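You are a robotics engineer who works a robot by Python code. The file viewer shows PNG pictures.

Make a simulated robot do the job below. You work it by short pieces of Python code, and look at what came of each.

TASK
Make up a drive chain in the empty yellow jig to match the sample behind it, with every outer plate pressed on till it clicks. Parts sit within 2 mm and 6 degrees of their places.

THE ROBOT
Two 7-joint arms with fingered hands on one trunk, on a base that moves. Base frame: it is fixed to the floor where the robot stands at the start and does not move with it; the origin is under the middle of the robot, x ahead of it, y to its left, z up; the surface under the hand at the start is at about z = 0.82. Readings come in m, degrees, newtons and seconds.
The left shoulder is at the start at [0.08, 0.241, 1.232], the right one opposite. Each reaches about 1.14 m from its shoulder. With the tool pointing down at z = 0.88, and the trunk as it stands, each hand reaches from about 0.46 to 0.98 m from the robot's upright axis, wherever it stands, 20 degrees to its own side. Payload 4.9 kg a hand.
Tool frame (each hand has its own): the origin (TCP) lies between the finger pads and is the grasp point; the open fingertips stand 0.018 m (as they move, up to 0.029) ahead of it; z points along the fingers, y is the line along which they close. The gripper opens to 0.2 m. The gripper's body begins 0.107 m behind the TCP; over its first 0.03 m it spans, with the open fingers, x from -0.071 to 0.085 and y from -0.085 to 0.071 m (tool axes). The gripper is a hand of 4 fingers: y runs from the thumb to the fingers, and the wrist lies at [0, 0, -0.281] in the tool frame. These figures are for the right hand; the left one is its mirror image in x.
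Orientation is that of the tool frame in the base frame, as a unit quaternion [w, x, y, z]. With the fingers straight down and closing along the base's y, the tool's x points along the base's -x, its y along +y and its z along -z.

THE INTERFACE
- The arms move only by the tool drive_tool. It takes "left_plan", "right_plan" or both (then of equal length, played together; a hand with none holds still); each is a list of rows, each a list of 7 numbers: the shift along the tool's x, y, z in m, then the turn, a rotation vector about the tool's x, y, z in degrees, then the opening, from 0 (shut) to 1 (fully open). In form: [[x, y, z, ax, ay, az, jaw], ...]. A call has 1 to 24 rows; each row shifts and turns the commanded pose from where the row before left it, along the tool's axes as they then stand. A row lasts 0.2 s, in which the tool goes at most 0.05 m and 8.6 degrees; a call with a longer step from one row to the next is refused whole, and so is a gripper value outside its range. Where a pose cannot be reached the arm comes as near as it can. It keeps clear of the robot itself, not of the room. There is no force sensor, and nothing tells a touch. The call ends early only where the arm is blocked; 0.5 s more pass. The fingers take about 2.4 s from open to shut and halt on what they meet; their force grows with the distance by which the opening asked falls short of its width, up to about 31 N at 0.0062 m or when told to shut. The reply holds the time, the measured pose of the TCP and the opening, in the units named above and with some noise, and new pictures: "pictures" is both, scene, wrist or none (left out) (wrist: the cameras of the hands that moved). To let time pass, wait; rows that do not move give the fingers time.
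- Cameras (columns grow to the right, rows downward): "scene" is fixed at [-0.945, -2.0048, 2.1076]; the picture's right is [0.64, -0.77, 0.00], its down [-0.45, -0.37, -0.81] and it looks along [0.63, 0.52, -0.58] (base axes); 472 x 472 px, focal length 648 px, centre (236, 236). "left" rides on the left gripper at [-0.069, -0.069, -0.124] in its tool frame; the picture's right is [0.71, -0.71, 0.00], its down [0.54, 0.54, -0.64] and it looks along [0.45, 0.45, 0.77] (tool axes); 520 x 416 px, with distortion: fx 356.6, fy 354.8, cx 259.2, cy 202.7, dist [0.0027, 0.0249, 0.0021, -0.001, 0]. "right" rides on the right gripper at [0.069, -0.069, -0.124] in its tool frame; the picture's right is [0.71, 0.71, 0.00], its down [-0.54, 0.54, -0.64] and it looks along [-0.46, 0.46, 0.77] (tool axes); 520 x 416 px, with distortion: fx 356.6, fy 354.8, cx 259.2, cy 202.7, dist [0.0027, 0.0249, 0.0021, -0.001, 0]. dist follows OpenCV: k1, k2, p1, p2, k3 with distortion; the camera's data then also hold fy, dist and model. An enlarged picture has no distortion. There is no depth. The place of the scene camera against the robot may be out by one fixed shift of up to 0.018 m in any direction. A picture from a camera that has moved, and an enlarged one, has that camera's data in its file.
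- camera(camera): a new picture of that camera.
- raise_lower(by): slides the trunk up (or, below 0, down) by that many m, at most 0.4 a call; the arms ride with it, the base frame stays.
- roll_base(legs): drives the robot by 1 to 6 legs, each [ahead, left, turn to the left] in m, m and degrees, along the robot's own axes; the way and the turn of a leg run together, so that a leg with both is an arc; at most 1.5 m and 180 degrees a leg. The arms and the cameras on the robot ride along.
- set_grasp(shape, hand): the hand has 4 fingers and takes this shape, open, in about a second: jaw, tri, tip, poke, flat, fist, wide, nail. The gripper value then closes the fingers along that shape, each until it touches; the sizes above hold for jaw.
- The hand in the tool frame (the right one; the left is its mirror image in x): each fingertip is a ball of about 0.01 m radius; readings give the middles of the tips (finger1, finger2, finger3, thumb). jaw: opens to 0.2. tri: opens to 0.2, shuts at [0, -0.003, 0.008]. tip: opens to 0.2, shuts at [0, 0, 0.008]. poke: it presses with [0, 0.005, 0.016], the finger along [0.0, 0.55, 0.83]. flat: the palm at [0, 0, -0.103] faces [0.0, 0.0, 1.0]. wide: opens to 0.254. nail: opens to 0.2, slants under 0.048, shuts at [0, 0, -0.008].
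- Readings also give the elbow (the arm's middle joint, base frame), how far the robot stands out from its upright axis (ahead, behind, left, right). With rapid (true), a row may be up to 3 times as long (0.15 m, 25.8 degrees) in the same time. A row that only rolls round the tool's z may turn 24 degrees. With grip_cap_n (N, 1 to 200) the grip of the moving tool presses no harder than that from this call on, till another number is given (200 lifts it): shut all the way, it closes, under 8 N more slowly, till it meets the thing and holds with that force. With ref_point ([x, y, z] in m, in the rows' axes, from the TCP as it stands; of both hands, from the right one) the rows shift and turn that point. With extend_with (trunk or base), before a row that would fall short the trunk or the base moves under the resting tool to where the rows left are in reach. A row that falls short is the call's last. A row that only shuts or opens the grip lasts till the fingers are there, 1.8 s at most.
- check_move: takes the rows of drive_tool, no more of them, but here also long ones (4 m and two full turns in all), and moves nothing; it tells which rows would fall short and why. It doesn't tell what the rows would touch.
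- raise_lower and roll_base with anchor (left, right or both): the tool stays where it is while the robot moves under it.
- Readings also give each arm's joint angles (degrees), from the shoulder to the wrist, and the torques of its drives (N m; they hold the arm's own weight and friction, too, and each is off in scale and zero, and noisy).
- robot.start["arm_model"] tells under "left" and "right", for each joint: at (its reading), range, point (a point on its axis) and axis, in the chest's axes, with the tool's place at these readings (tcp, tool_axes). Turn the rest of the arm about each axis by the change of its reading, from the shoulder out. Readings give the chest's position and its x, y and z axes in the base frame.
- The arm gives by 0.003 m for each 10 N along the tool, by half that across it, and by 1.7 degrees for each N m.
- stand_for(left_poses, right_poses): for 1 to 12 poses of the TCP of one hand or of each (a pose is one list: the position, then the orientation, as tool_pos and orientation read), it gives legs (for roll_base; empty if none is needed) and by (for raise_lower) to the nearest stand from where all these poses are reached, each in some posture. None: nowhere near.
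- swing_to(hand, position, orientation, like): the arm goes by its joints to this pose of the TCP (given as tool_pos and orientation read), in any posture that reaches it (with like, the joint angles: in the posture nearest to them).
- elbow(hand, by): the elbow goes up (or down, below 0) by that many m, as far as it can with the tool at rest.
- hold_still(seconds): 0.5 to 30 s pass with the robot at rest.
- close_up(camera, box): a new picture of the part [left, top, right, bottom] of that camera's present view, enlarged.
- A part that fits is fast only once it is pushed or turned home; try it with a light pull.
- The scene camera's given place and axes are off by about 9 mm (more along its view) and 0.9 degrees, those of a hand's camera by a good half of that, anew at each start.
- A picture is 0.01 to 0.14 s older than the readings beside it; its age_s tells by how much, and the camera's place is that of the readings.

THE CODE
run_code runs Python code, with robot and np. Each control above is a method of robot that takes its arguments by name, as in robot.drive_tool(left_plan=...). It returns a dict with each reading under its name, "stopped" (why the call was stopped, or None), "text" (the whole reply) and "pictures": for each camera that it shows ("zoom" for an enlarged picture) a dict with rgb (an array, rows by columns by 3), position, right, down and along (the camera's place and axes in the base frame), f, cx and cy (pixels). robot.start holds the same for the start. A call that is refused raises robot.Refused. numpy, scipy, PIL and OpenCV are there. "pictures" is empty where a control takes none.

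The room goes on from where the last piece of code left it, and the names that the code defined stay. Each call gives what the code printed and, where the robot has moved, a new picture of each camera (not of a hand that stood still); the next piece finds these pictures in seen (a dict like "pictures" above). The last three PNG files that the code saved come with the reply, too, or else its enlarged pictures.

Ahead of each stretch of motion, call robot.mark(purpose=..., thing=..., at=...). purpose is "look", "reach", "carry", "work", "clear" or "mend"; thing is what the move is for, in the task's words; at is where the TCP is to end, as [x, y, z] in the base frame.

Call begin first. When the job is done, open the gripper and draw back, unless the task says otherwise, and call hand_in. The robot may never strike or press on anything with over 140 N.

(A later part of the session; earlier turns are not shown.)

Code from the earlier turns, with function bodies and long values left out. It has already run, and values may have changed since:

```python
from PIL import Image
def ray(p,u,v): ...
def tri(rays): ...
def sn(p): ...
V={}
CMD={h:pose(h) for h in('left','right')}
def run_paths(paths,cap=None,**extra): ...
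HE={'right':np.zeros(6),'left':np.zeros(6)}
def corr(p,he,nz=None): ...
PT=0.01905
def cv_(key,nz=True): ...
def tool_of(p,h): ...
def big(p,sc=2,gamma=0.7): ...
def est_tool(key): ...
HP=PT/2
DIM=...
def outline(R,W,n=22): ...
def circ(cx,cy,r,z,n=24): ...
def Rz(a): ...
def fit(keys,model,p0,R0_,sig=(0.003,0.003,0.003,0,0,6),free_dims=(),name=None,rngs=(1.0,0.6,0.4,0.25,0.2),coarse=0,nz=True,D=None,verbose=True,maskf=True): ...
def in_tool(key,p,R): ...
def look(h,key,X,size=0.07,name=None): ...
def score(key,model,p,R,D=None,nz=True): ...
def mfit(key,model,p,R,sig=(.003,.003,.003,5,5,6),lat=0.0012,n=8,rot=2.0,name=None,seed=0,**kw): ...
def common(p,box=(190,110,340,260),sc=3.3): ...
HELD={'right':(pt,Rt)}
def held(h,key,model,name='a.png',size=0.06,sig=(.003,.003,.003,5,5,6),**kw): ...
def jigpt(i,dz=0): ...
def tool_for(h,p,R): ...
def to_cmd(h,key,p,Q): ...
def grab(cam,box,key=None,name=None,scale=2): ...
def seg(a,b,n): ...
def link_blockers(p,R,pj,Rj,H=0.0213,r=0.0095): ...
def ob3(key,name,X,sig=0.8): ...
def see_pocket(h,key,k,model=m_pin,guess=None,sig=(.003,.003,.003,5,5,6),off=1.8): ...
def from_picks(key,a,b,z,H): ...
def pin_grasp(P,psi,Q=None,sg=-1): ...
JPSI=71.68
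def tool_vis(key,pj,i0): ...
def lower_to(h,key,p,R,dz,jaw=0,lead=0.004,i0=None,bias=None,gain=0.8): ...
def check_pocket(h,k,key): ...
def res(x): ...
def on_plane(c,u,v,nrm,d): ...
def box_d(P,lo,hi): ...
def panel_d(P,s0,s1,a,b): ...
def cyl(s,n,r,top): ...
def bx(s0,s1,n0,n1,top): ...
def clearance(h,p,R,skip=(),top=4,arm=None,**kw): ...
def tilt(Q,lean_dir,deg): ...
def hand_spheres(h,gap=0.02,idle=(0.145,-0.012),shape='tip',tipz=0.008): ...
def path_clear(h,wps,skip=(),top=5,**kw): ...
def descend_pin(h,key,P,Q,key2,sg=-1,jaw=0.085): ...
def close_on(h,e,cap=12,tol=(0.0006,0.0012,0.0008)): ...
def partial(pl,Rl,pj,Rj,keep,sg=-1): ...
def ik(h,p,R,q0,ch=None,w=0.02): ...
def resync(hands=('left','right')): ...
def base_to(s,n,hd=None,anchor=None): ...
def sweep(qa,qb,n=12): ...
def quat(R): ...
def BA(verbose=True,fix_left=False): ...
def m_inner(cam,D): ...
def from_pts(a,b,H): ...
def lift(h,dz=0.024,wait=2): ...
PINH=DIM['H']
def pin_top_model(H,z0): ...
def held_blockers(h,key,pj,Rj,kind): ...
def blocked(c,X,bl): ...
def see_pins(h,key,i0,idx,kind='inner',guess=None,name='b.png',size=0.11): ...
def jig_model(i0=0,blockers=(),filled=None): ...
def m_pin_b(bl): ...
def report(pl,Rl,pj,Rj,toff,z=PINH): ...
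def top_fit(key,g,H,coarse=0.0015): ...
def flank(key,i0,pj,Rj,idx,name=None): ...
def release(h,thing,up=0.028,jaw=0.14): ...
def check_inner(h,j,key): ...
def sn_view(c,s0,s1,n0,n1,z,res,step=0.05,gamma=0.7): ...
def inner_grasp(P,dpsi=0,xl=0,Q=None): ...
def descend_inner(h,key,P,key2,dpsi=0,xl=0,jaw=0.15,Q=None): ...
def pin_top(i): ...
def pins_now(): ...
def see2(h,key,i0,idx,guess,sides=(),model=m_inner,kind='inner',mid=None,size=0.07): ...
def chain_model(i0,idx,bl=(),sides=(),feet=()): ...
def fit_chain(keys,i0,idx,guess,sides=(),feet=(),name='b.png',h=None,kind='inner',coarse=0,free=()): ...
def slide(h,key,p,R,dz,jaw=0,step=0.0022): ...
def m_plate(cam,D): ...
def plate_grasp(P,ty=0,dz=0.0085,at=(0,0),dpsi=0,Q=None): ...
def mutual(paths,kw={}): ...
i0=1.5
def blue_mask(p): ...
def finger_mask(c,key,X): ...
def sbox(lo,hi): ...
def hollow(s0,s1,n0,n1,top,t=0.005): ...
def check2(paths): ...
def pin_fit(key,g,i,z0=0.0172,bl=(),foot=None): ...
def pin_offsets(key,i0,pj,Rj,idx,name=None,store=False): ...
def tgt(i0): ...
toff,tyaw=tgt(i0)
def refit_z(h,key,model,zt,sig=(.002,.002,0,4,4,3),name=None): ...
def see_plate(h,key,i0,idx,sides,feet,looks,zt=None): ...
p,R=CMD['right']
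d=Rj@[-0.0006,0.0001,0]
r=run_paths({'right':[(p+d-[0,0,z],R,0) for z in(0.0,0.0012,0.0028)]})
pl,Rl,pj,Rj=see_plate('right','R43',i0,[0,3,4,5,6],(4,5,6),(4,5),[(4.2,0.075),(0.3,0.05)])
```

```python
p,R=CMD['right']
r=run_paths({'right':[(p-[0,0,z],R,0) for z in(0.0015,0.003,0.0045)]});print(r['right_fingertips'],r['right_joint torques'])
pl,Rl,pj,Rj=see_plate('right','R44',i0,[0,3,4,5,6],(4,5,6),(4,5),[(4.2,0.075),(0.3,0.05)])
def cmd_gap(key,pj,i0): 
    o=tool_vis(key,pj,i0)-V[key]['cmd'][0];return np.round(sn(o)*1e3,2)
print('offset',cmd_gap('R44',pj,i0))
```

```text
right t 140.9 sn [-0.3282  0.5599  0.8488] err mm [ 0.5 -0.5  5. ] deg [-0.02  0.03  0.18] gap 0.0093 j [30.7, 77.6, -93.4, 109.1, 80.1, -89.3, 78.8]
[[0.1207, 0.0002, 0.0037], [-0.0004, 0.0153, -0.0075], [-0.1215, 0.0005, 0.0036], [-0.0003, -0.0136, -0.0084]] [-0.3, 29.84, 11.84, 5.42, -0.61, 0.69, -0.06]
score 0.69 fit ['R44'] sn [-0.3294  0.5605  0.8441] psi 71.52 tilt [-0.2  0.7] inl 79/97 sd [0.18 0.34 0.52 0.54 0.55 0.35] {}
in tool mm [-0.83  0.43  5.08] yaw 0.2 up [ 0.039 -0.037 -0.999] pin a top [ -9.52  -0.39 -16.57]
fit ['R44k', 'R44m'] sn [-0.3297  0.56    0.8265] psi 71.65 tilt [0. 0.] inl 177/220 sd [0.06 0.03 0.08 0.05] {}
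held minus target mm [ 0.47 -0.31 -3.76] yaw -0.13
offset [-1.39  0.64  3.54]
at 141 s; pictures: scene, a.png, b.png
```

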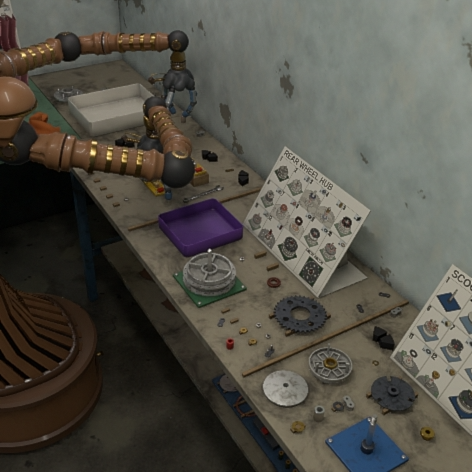

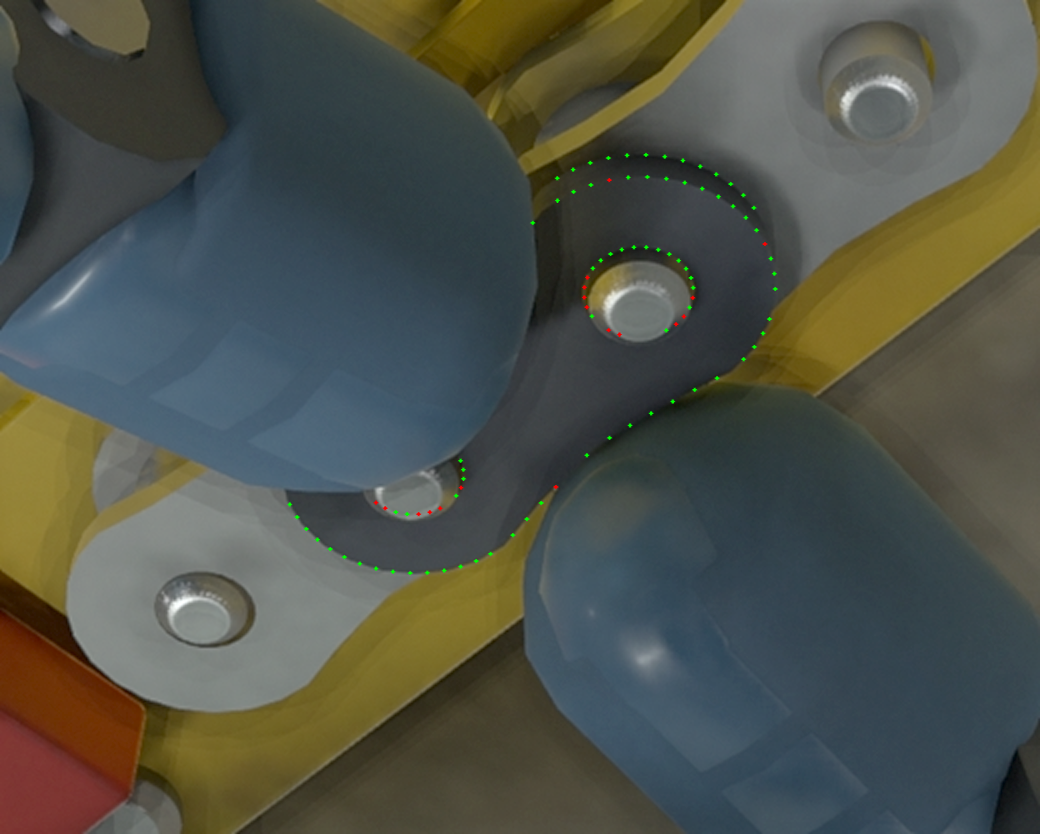

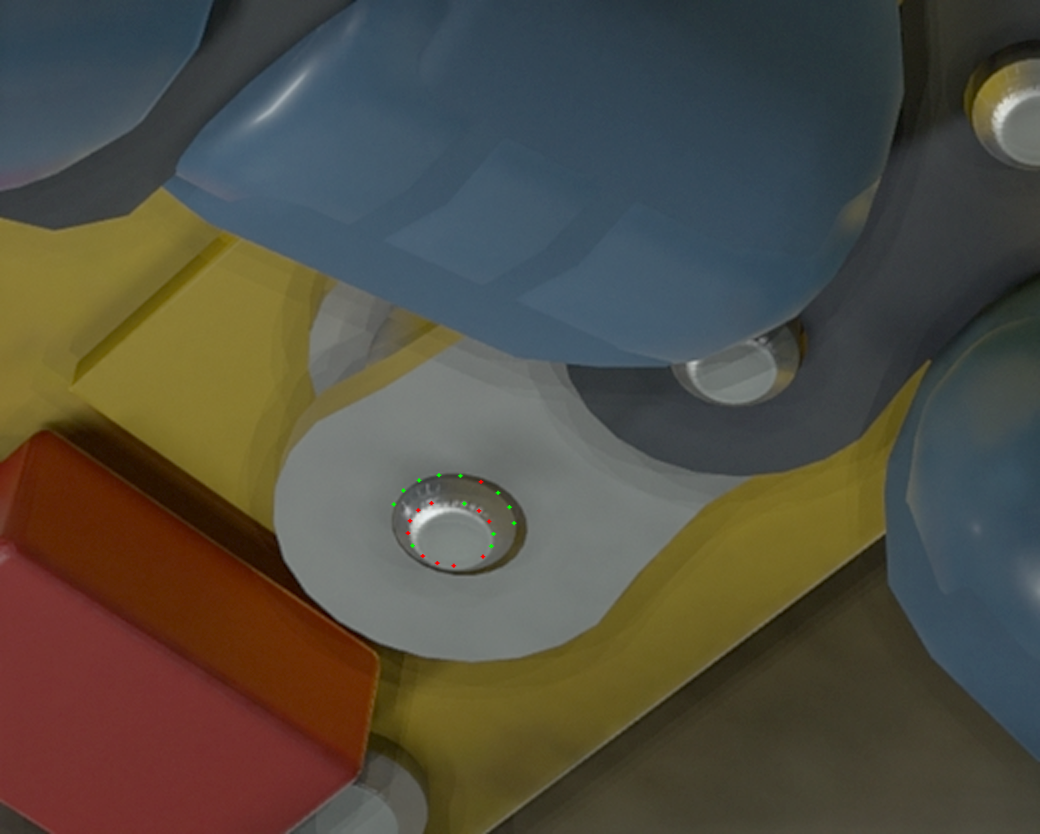

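```python
DIM['pr']=0.002
def m_plate_on(cam,D):
    """outer plate with the pin tips standing out by pr; origin at the plate's underside"""
    R,W,t=D['R'],D['W'],D['ot']
    P,N=outline(R,W);T=np.c_[-N[:,1],N[:,0],np.zeros(len(N))];v=cam[:2]-P;f=(N*v).sum(1)/np.linalg.norm(v,axis=1)
    tanv=np.linalg.norm(cam[:2])/cam[2]
    Ps=[np.c_[P,np.full(len(P),t)],np.c_[P,np.zeros(len(P))]];Ts=[T,T];Ok=[np.ones(len(P),bool),f*tanv*t>0.0005]
    for px in(-HP,HP):
        p,tt,nn=circ(px,0,D['oh'],t,28);vv=cam[:2]-[px,0];vv/=np.linalg.norm(vv);Ps.append(p);Ts.append(tt);Ok.append(nn@vv>0.1)
        p,tt,nn=circ(px,0,D['rt'],t+D['pr'],28);Ps.append(p);Ts.append(tt);Ok.append(nn@vv<-0.3)
        p,tt,nn=circ(px,0,D['r'],t+D['pr']-D['ch'],28);Ps.append(p);Ts.append(tt);Ok.append(nn@vv>0.1)
    return np.vstack(Ps),np.vstack(Ts),np.concatenate(Ok)
def protr(key,p,R,name=None,sig=(.002,.002,.001,0,0,2)):
    res=[]
    for pr in(0.001,0.0015,0.002,0.0025):
        D=dict(DIM,pr=pr);q=fit(key,m_plate_on,p,R,sig=sig,free_dims=('pr',),D=D,rngs=(0.35,0.25,0.2),verbose=False);res.append((score(key,m_plate_on,q[0],q[1],q[2]),q))
    print([(round(s,2),round(q[2]['pr']*1e3,2)) for s,q in res]);q=max(res,key=lambda a:a[0])[1]
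    return fit(key,m_plate_on,q[0],q[1],sig=sig,free_dims=('pr',),D=q[2],rngs=(0.2,0.2),name=name)
protr('R44',pl,Rl,'a.png')
V['L25b']['state']=dict(V['L25b'].get('state',{}),left_shape='jaw') if 'state' in V['L25b'] else None
for a,b in(('s5','s6'),('s7','s8'),('s9','s10')):
    g=from_pts(a,b,0.0044);g=mfit('L25b',m_plate_on,*g,sig=(.003,.003,.001,0,0,1),coarse=0.005);protr('L25b',*g,'b.png' if a=='s5' else None)
```

```text
[(0.67, np.float64(1.16)), (0.85, np.float64(1.96)), (0.85, np.float64(1.96)), (0.85, np.float64(1.96))]
fit ['R44'] sn [-0.3294  0.5605  0.844 ] psi 71.36 tilt [-0.2  0.7] inl 109/113 sd [0.06 0.1  0.17 0.18] {'pr': np.float64(1.96)}
score 0.84 fit ['L25b'] sn [-0.2524  0.7129  0.8827] psi 71.87 tilt [0. 0.] inl 157/174 sd [0.8  0.26 0.35 0.3 ] {}
[(0.86, np.float64(0.77)), (0.89, np.float64(1.85)), (0.89, np.float64(1.85)), (0.76, np.float64(2.54))]
fit ['L25b'] sn [-0.2529  0.7122  0.883 ] psi 71.80 tilt [0. 0.] inl 165/173 sd [0.74 0.24 0.32 0.3 ] {'pr': np.float64(1.85)}
score 0.82 fit ['L25b'] sn [-0.2138  0.7132  0.8824] psi 71.86 tilt [0. 0.] inl 154/175 sd [0.97 0.43 0.41 0.32] {}
[(0.86, np.float64(0.79)), (0.89, np.float64(1.82)), (0.89, np.float64(1.82)), (0.75, np.float64(2.51))]
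fit ['L25b'] sn [-0.2147  0.7122  0.883 ] psi 71.81 tilt [0. 0.] inl 170/174 sd [0.87 0.39 0.37 0.33] {'pr': np.float64(1.82)}
score 0.81 fit ['L25b'] sn [-0.1763  0.7123  0.8828] psi 71.76 tilt [0. 0.] inl 150/173 sd [1.05 0.57 0.42 0.34] {}
[(0.83, np.float64(0.82)), (0.84, np.float64(1.85)), (0.84, np.float64(1.85)), (0.72, np.float64(2.83))]
fit ['L25b'] sn [-0.177   0.7117  0.8832] psi 71.75 tilt [0. 0.] inl 165/173 sd [1.02 0.56 0.41 0.37] {'pr': np.float64(1.85)}
at 141 s; pictures: a.png, b.png
```

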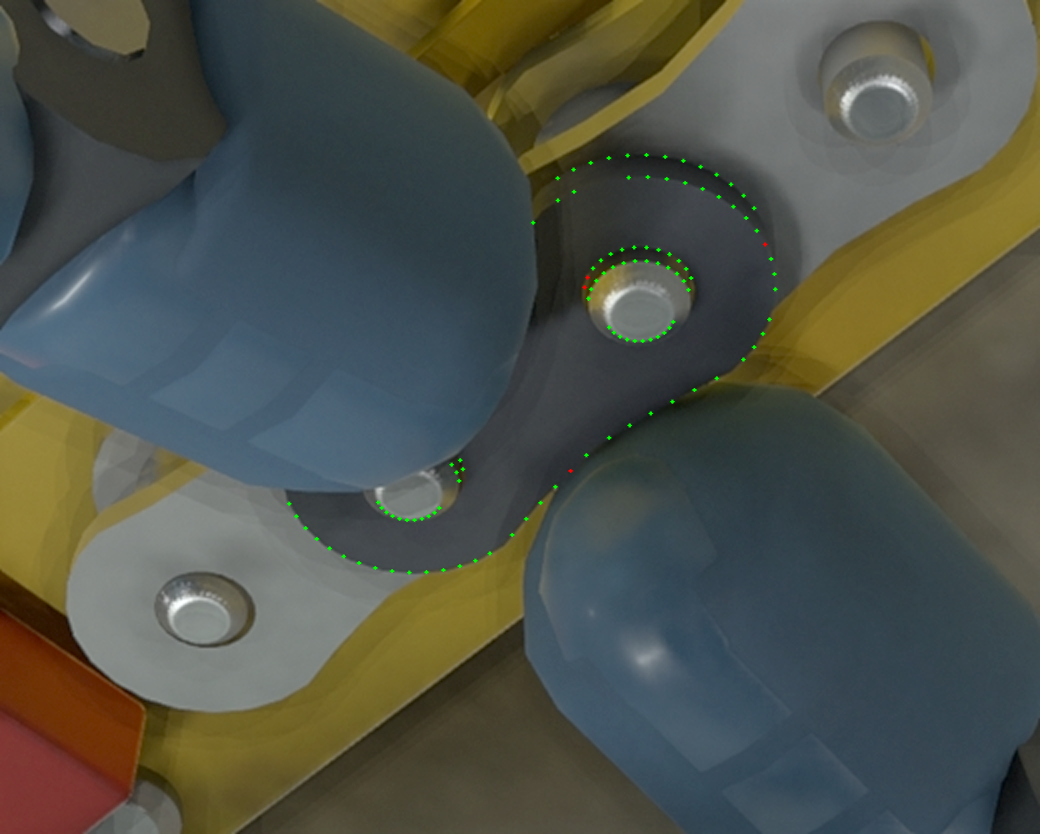

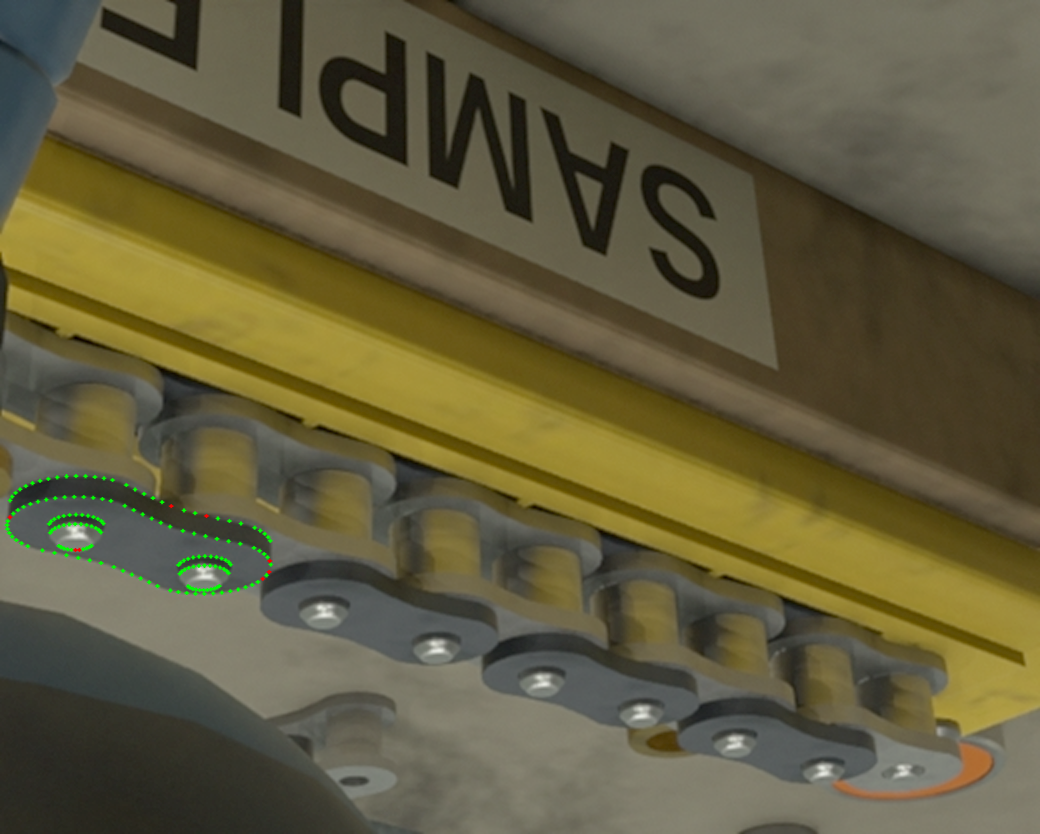

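```python
robot.mark(purpose='work',thing='press the outer plate till it clicks',at=list(CMD['right'][0]-[0,0,0.005]))
p,R=CMD['right']
r=run_paths({'right':[(p-[0,0,z],R,0) for z in(0.002,0.004,0.0055)]});print(r['right_fingertips'],r['right_joint torques'])
pl,Rl,pj,Rj=see_plate('right','R45',i0,[0,3,4,5,6],(4,5,6),(4,5),[(4.2,0.075),(0.3,0.05)])
print('offset',cmd_gap('R45',pj,i0));protr('R45',pl,Rl,'a.png');
```

```text
right t 141.9 sn [-0.3271  0.5589  0.8471] err mm [-0.1  0.8  8.8] deg [ 0.05 -0.06  0.08] gap 0.0119 j [30.6, 77.4, -93.5, 108.9, 79.9, -89.3, 78.6]
[[0.1207, 0.0002, 0.0037], [0.0009, 0.0143, -0.0092], [-0.1215, 0.0005, 0.0036], [0.0, -0.0136, -0.0084]] [-1.06, 26.62, 6.18, 1.97, -1.79, 0.77, -0.14]
score 0.66 fit ['R45'] sn [-0.3297  0.5599  0.8436] psi 71.84 tilt [-0.1 -0.2] inl 81/101 sd [0.17 0.33 0.5  0.51 0.63 0.33] {}
in tool mm [-0.7   0.15  3.3 ] yaw -0.1 up [ 0.038 -0.051 -0.998] pin a top [ -9.41  -0.91 -18.32]
fit ['R45k', 'R45m'] sn [-0.3306  0.5596  0.8255] psi 71.41 tilt [0. 0.] inl 202/229 sd [0.07 0.03 0.1  0.05] {}
held minus target mm [ 1.01  0.01 -3.22] yaw 0.44
offset [-0.93  0.51  7.8 ]
[(0.6, np.float64(1.13)), (0.81, np.float64(1.94)), (0.81, np.float64(1.94)), (0.81, np.float64(1.94))]
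fit ['R45'] sn [-0.3298  0.5599  0.8435] psi 71.71 tilt [-0.1 -0.2] inl 107/118 sd [0.06 0.1  0.17 0.18] {'pr': np.float64(1.94)}
at 142 s; pictures: scene, b.png, a.png
```

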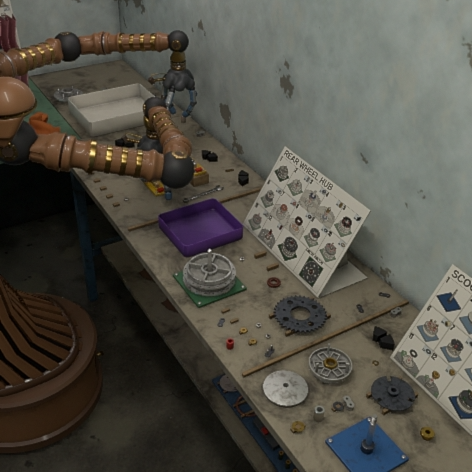

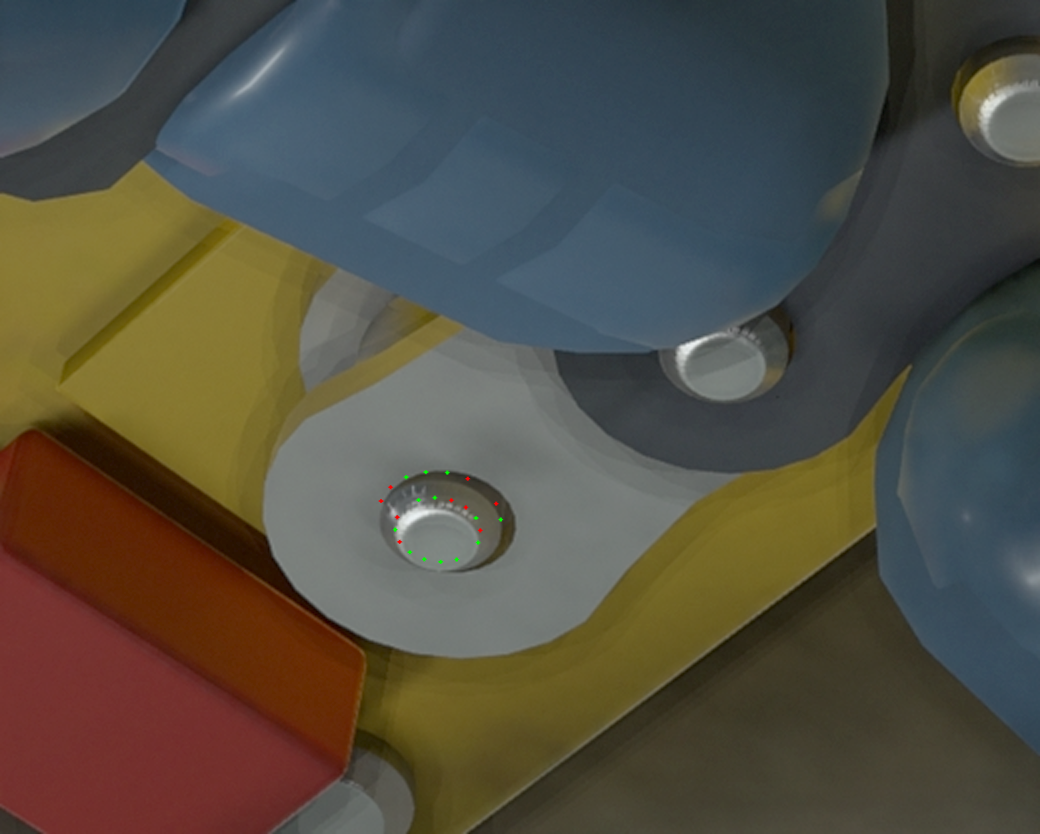

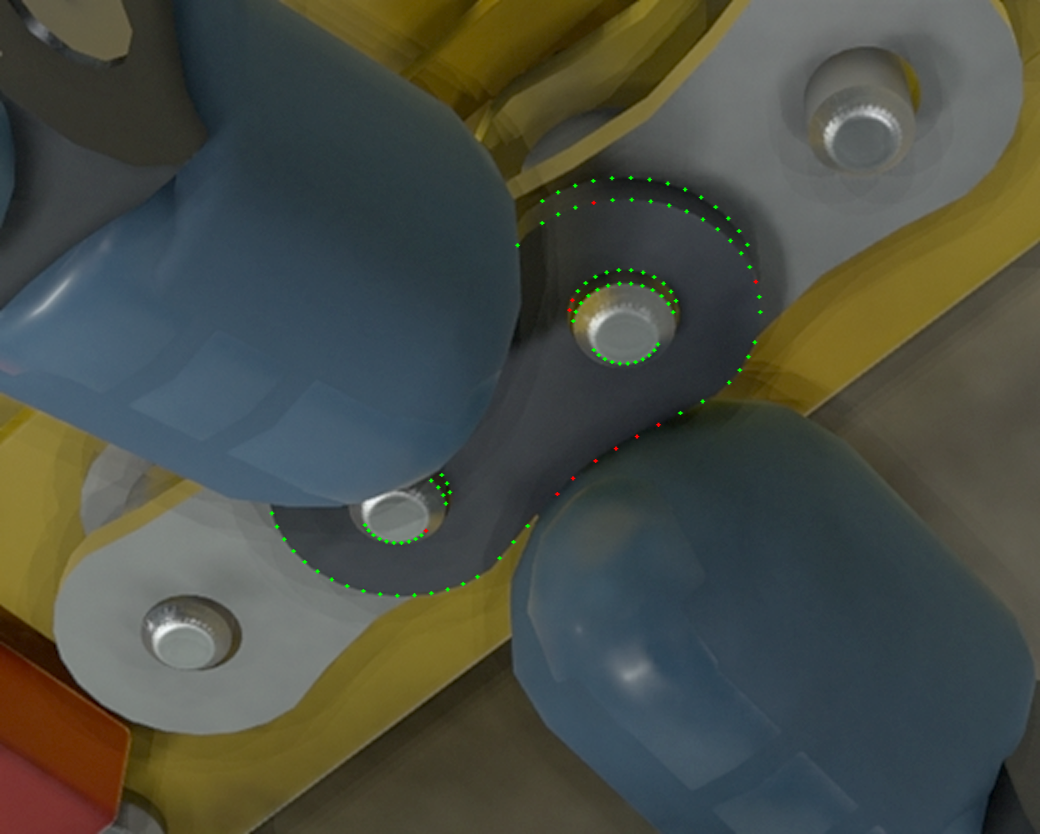

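```python
robot.mark(purpose='work',thing='light pull on the outer plate',at=list(CMD['right'][0]+[0,0,0.011]))
p,R=CMD['right']
r=run_paths({'right':[(p+[0,0,z],R,0) for z in(0.004,0.008,0.010,0.0113)]});print(r['right_fingertips'],r['right_joint torques'])
pl,Rl,pj,Rj=see_plate('right','R46',i0,[4,5,6],(4,5,6),(4,5),[(4.2,0.075)])
look('right','R46m',jigpt(0.3,0.016),0.05,'c.png')
print('offset',cmd_gap('R46',pj,i0));protr('R46',pl,Rl,'a.png');
```

```text
right t 143.3 sn [-0.3264  0.5589  0.8506] err mm [0.1 1.5 1. ] deg [-0.02  0.03  0.02] gap 0.0076 j [30.6, 77.5, -93.0, 109.3, 80.2, -89.8, 78.9]
[[0.1207, 0.0002, 0.0037], [-0.0005, 0.0146, -0.0078], [-0.1215, 0.0005, 0.0036], [-0.0004, -0.0129, -0.0075]] [-0.25, 32.73, 15.47, 6.13, 0.41, 0.22, -0.15]
score 0.63 fit ['R46'] sn [-0.3282  0.5612  0.8436] psi 71.59 tilt [0.  2.6] inl 76/95 sd [0.2  0.39 0.6  0.62 0.65 0.42] {}
in tool mm [-0.97  0.94  6.3 ] yaw 0.1 up [ 0.035 -0.004 -0.999] pin a top [ -9.73   0.84 -15.33]
fit ['R46k'] sn [-0.3288  0.5602  0.8252] psi 71.74 tilt [0. 0.] inl 110/143 sd [0.2  0.07 0.23 0.15] {}
held minus target mm [ 0.73 -0.71 -2.9 ] yaw -0.15
offset [-1.04  0.58 -0.15]
[(0.6, np.float64(1.17)), (0.82, np.float64(1.95)), (0.82, np.float64(1.95)), (0.82, np.float64(1.95))]
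fit ['R46'] sn [-0.3283  0.5612  0.8436] psi 71.49 tilt [0.  2.6] inl 107/112 sd [0.07 0.11 0.18 0.17] {'pr': np.float64(1.95)}
at 143 s; pictures: scene, right, b.png, c.png, a.png
```

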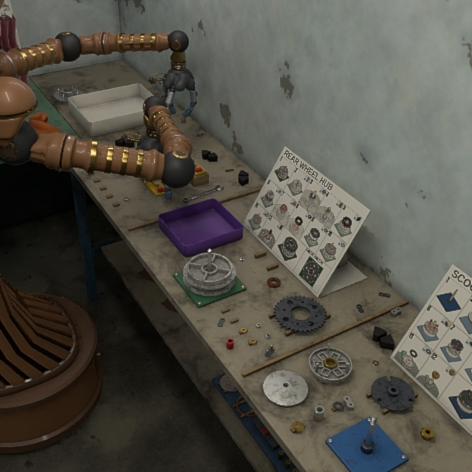

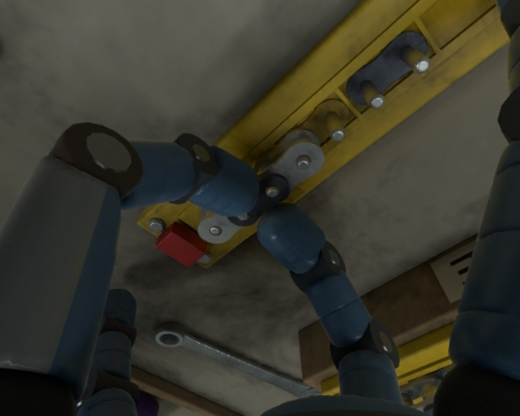

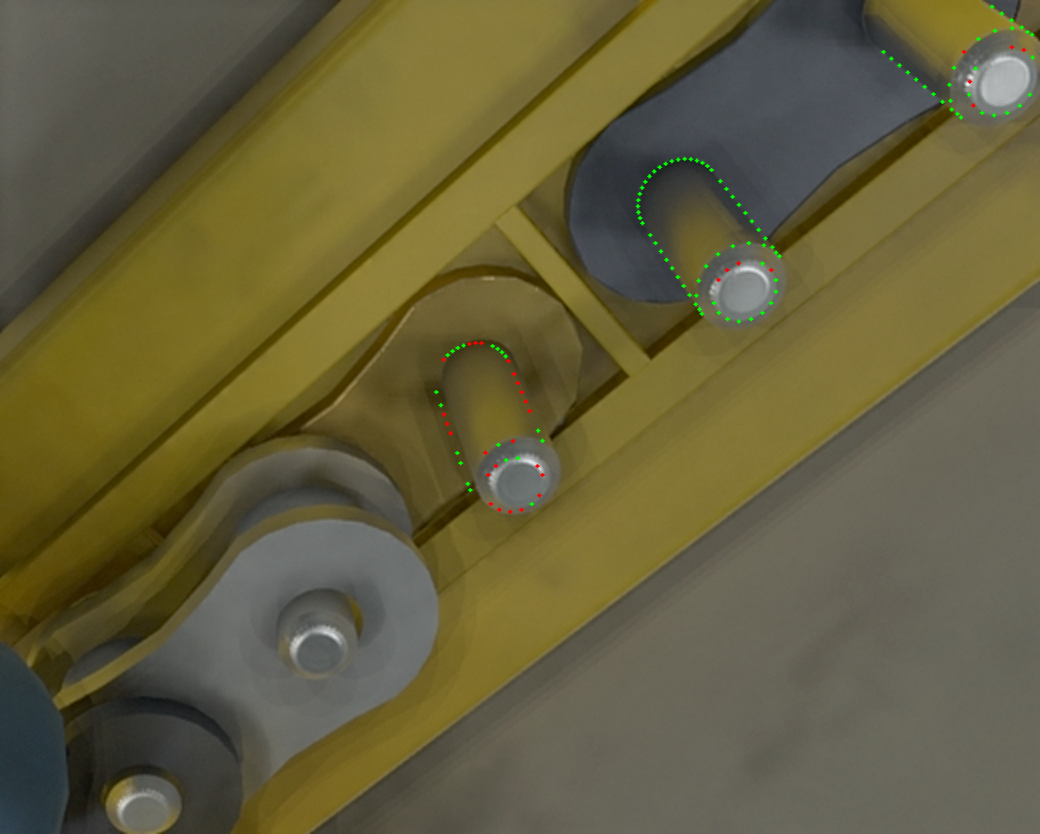

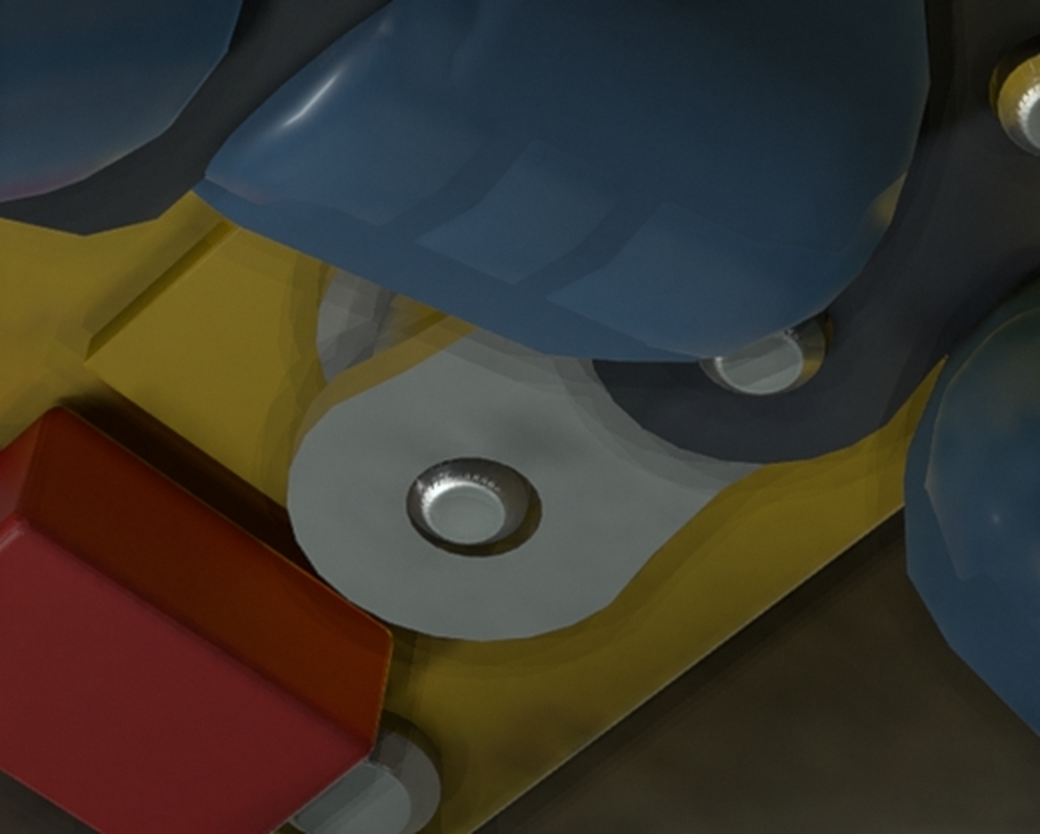

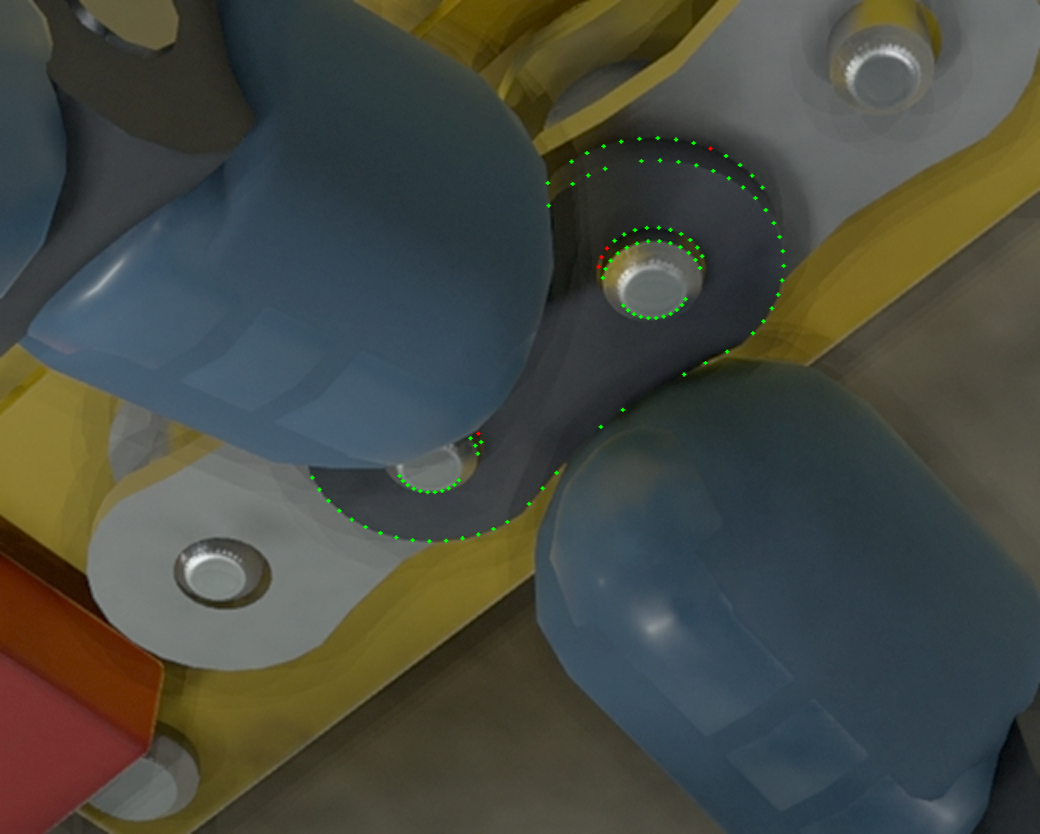

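```python
p,R=CMD['right']
run_paths({'right':[(p-[0,0,0.0018]+Rj@[-0.0003,0.0003,0],R,0)]*2})
release('right','outer plate',up=0.03,jaw=0.15)
PLATES={1}
look('right','R47',jigpt(1.5,0.016),0.075,'a.png')
look('right','R47k',jigpt(4.2,0.016),0.075,'b.png')
Image.fromarray(big(V['R46_n'])).save('c.png')
```

```text
right t 143.9 sn [-0.3265  0.5588  0.8496] err mm [0.4 1.6 1.8] deg [-0.05 -0.13  0.08] gap 0.0069 j [30.7, 77.4, -93.1, 109.2, 80.0, -89.7, 78.9]
right t 146.4 sn [-0.3274  0.5583  0.8783] err mm [-0.4  0.9  0.5] deg [-0.18  0.06  0.02] gap 0.0297 j [30.6, 79.8, -90.9, 110.3, 83.0, -91.0, 79.7]
at 146 s; pictures: scene, right, a.png, b.png, c.png
```

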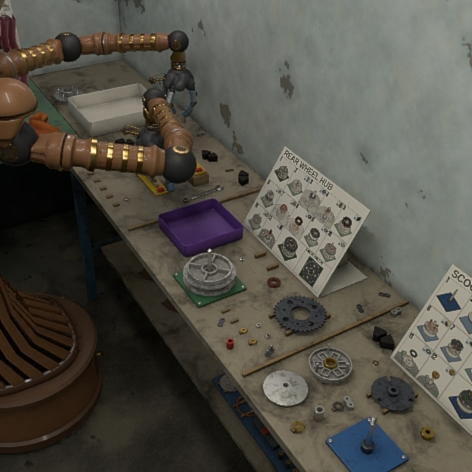

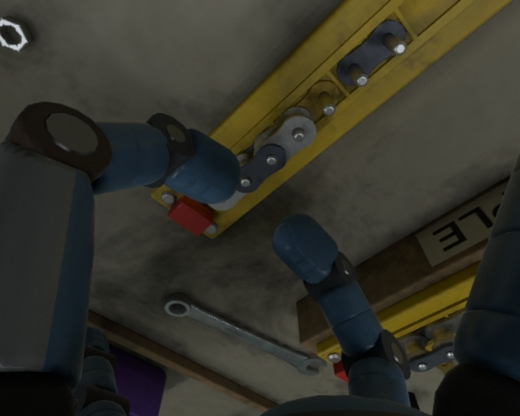

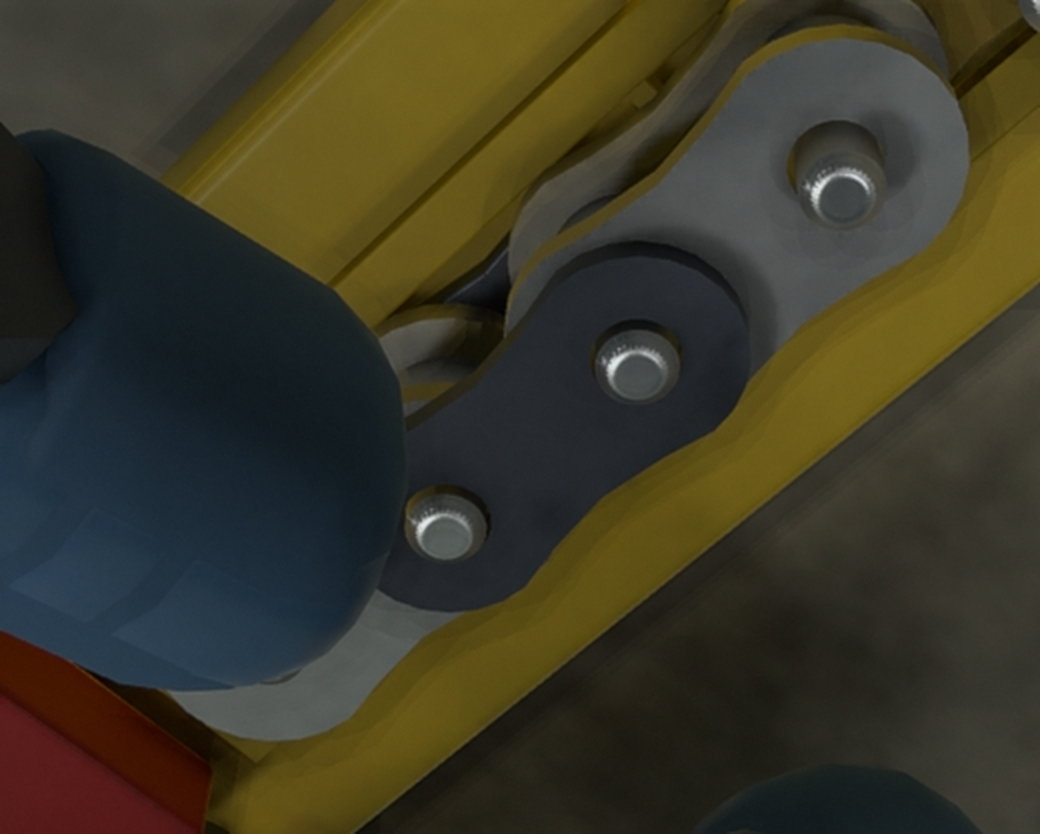

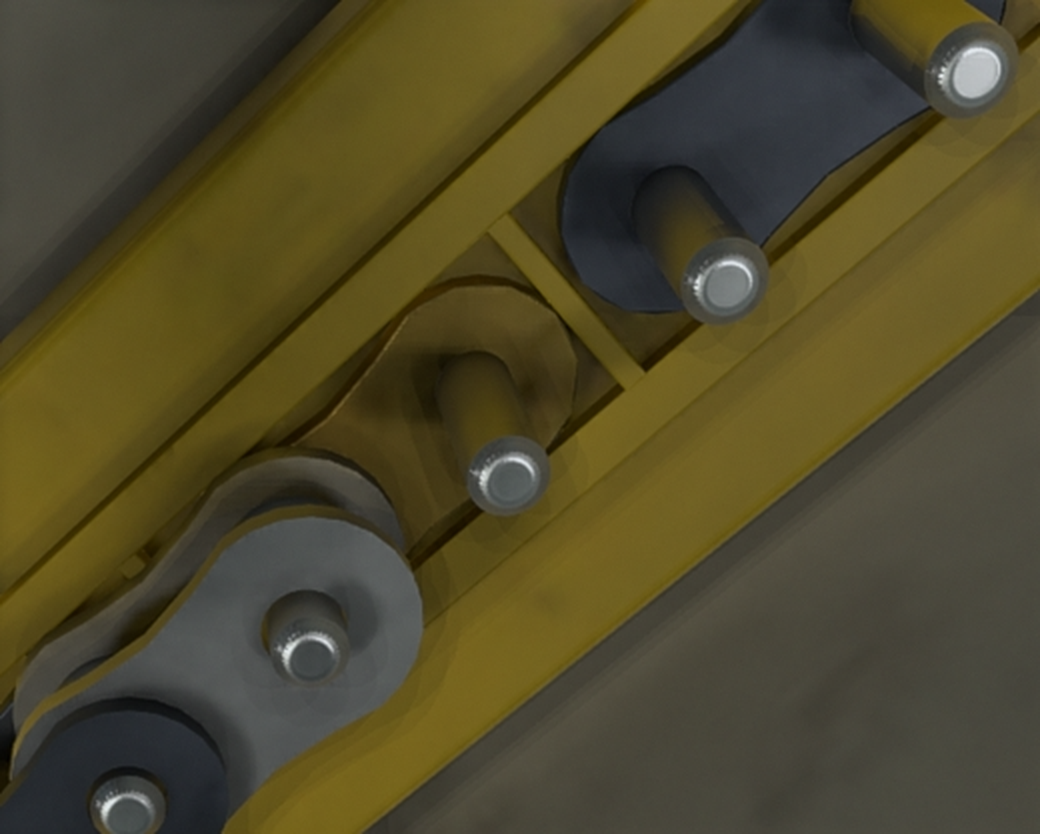

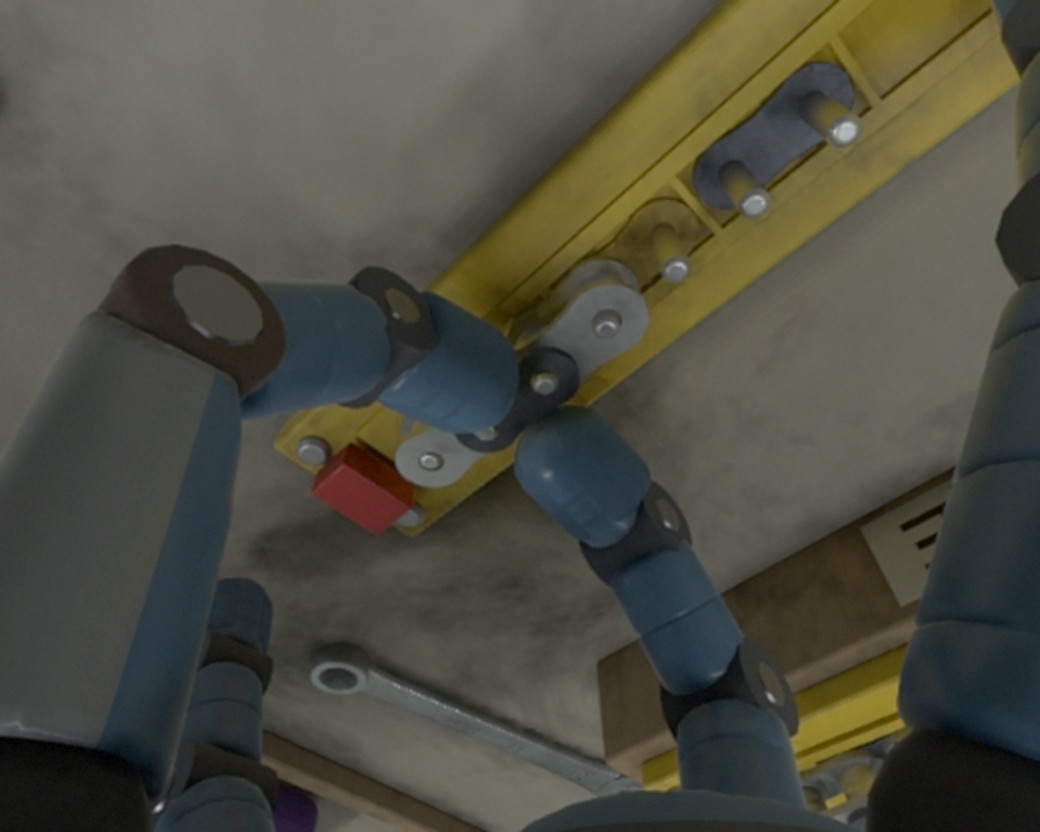

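```python
def cam_in_tool(p,h):
    c=corr(p,HE[h]);t,R=tool_of(p,h);d=dict(c)
    for k in('right','down','along'): d[k]=R.T@c[k]
    d['position']=R.T@(c['position']-t);return d
def sym_pt(c,a,b):
    o,d1=ray(c,a[0]/2,a[1]/2);_,d2=ray(c,b[0]/2,b[1]/2);M=np.array([1,-1,1.])
    X,e=tri([(o*M,d1*M),(o,d2)]);return np.round(X*1e3,1),np.round(np.array(e)*1e3,1)
c=cam_in_tool(V['R46_n'],'right');print('nail held: DIP',sym_pt(c,(401,305),(669,516)),'PIP',sym_pt(c,(218,305),(771,686)),V['R46_n']['state']['right_fingertips'])
c=cam_in_tool(V['R47_n'],'right');print('nail 30: DIP',sym_pt(c,(352,268),(690,534)),'PIP',sym_pt(c,(140,268),(792,702)),V['R47_n']['state']['right_fingertips'])
c=cam_in_tool(V['L16'] if False else V['L17_n'],'left');print('tip 30: DIP',sym_pt(c,(602,290),(330,497)),'PIP',sym_pt(c,(775,288),(243,664)),V['L17_n']['state']['left_fingertips'])
Image.fromarray(big(V['L17_n'])).save('a.png');Image.fromarray(big(V['R47_n'])).save('b.png')
pj,Rj=fit_chain(['R47k'],1.5,[5,6],jigpt(1.5),sides=(5,6),feet=(5,),coarse=0.004,name=None)
mj=jig_model(1.5,[(np.array([(i-1.5)*PT,0,z]),0.0042) for i in range(3,7) for z in(0.006,0.012,0.018)]+[(np.array([(x-1.5)*PT,0,z]),0.0102) for x in np.arange(0,3.1,0.5) for z in(0.006,0.013)])
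pj,Rj=fit(['R47','R47k'],mj,pj,Rj,sig=(.002,.002,.002,0,0,1),rngs=(0.5,0.3,0.2),name='c.png')
pin_offsets('R47k',1.5,pj,Rj,[3,4,5,6]);pin_offsets('R47',1.5,pj,Rj,[1,2,3]);
```

```text
nail held: DIP (array([ 10.6,  39.7, -12.6]), array([0.3, 0.3])) PIP (array([ 11.4,  65.6, -43.9]), array([0.6, 0.6])) [[0.1207, 0.0002, 0.0037], [-0.0005, 0.0146, -0.0078], [-0.1215, 0.0005, 0.0036], [-0.0004, -0.0129, -0.0075]]
nail 30: DIP (array([  9.4,  50. , -10.9]), array([0.4, 0.4])) PIP (array([ 10.3,  75.1, -44. ]), array([0.1, 0.1])) [[0.1455, -0.0001, -0.0122], [-0.0001, 0.0246, -0.0081], [-0.1448, 0.0001, -0.0133], [0.0007, -0.0248, -0.0085]]
tip 30: DIP (array([-14.5,  38.5, -15.4]), array([1., 1.])) PIP (array([-12.4,  63.1, -43.5]), array([0.1, 0.1])) [[-0.1452, -0.0003, -0.0125], [-0.0003, 0.024, 0.0079], [0.1456, -0.0002, -0.0128], [0.0002, -0.025, 0.0079]]
fit ['R47k'] sn [-0.3294  0.5593  0.8255] psi 71.38 tilt [0. 0.] inl 91/100 sd [0.24 0.08 0.31 0.17] {}
fit ['R47', 'R47k'] sn [-0.3295  0.5596  0.8252] psi 71.59 tilt [0. 0.] inl 79/82 sd [0.09 0.09 0.3  0.05] {}
 pin 3 [ 0.07 -0.97] score 0.57 was [-0.22 -0.42]
 pin 4 [ 0.34 -0.12] score 0.70 was [-0.24  0.05]
 pin 5 [0.24 0.39] score 0.83 was [0.2  0.44]
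 pin 6 [0.3  0.33] score 0.73 was [0.2  0.48]
 pin 1 [ 0.38 -0.45] score 0.84 was [-0.17 -0.25]
 pin 2 [-0.11 -0.7 ] score 0.41 was [-0.11 -0.22]
 pin 3 [ 0.01 -1.08] score 0.59 was [-0.22 -0.42]
at 146 s; pictures: a.png, b.png, c.png
```

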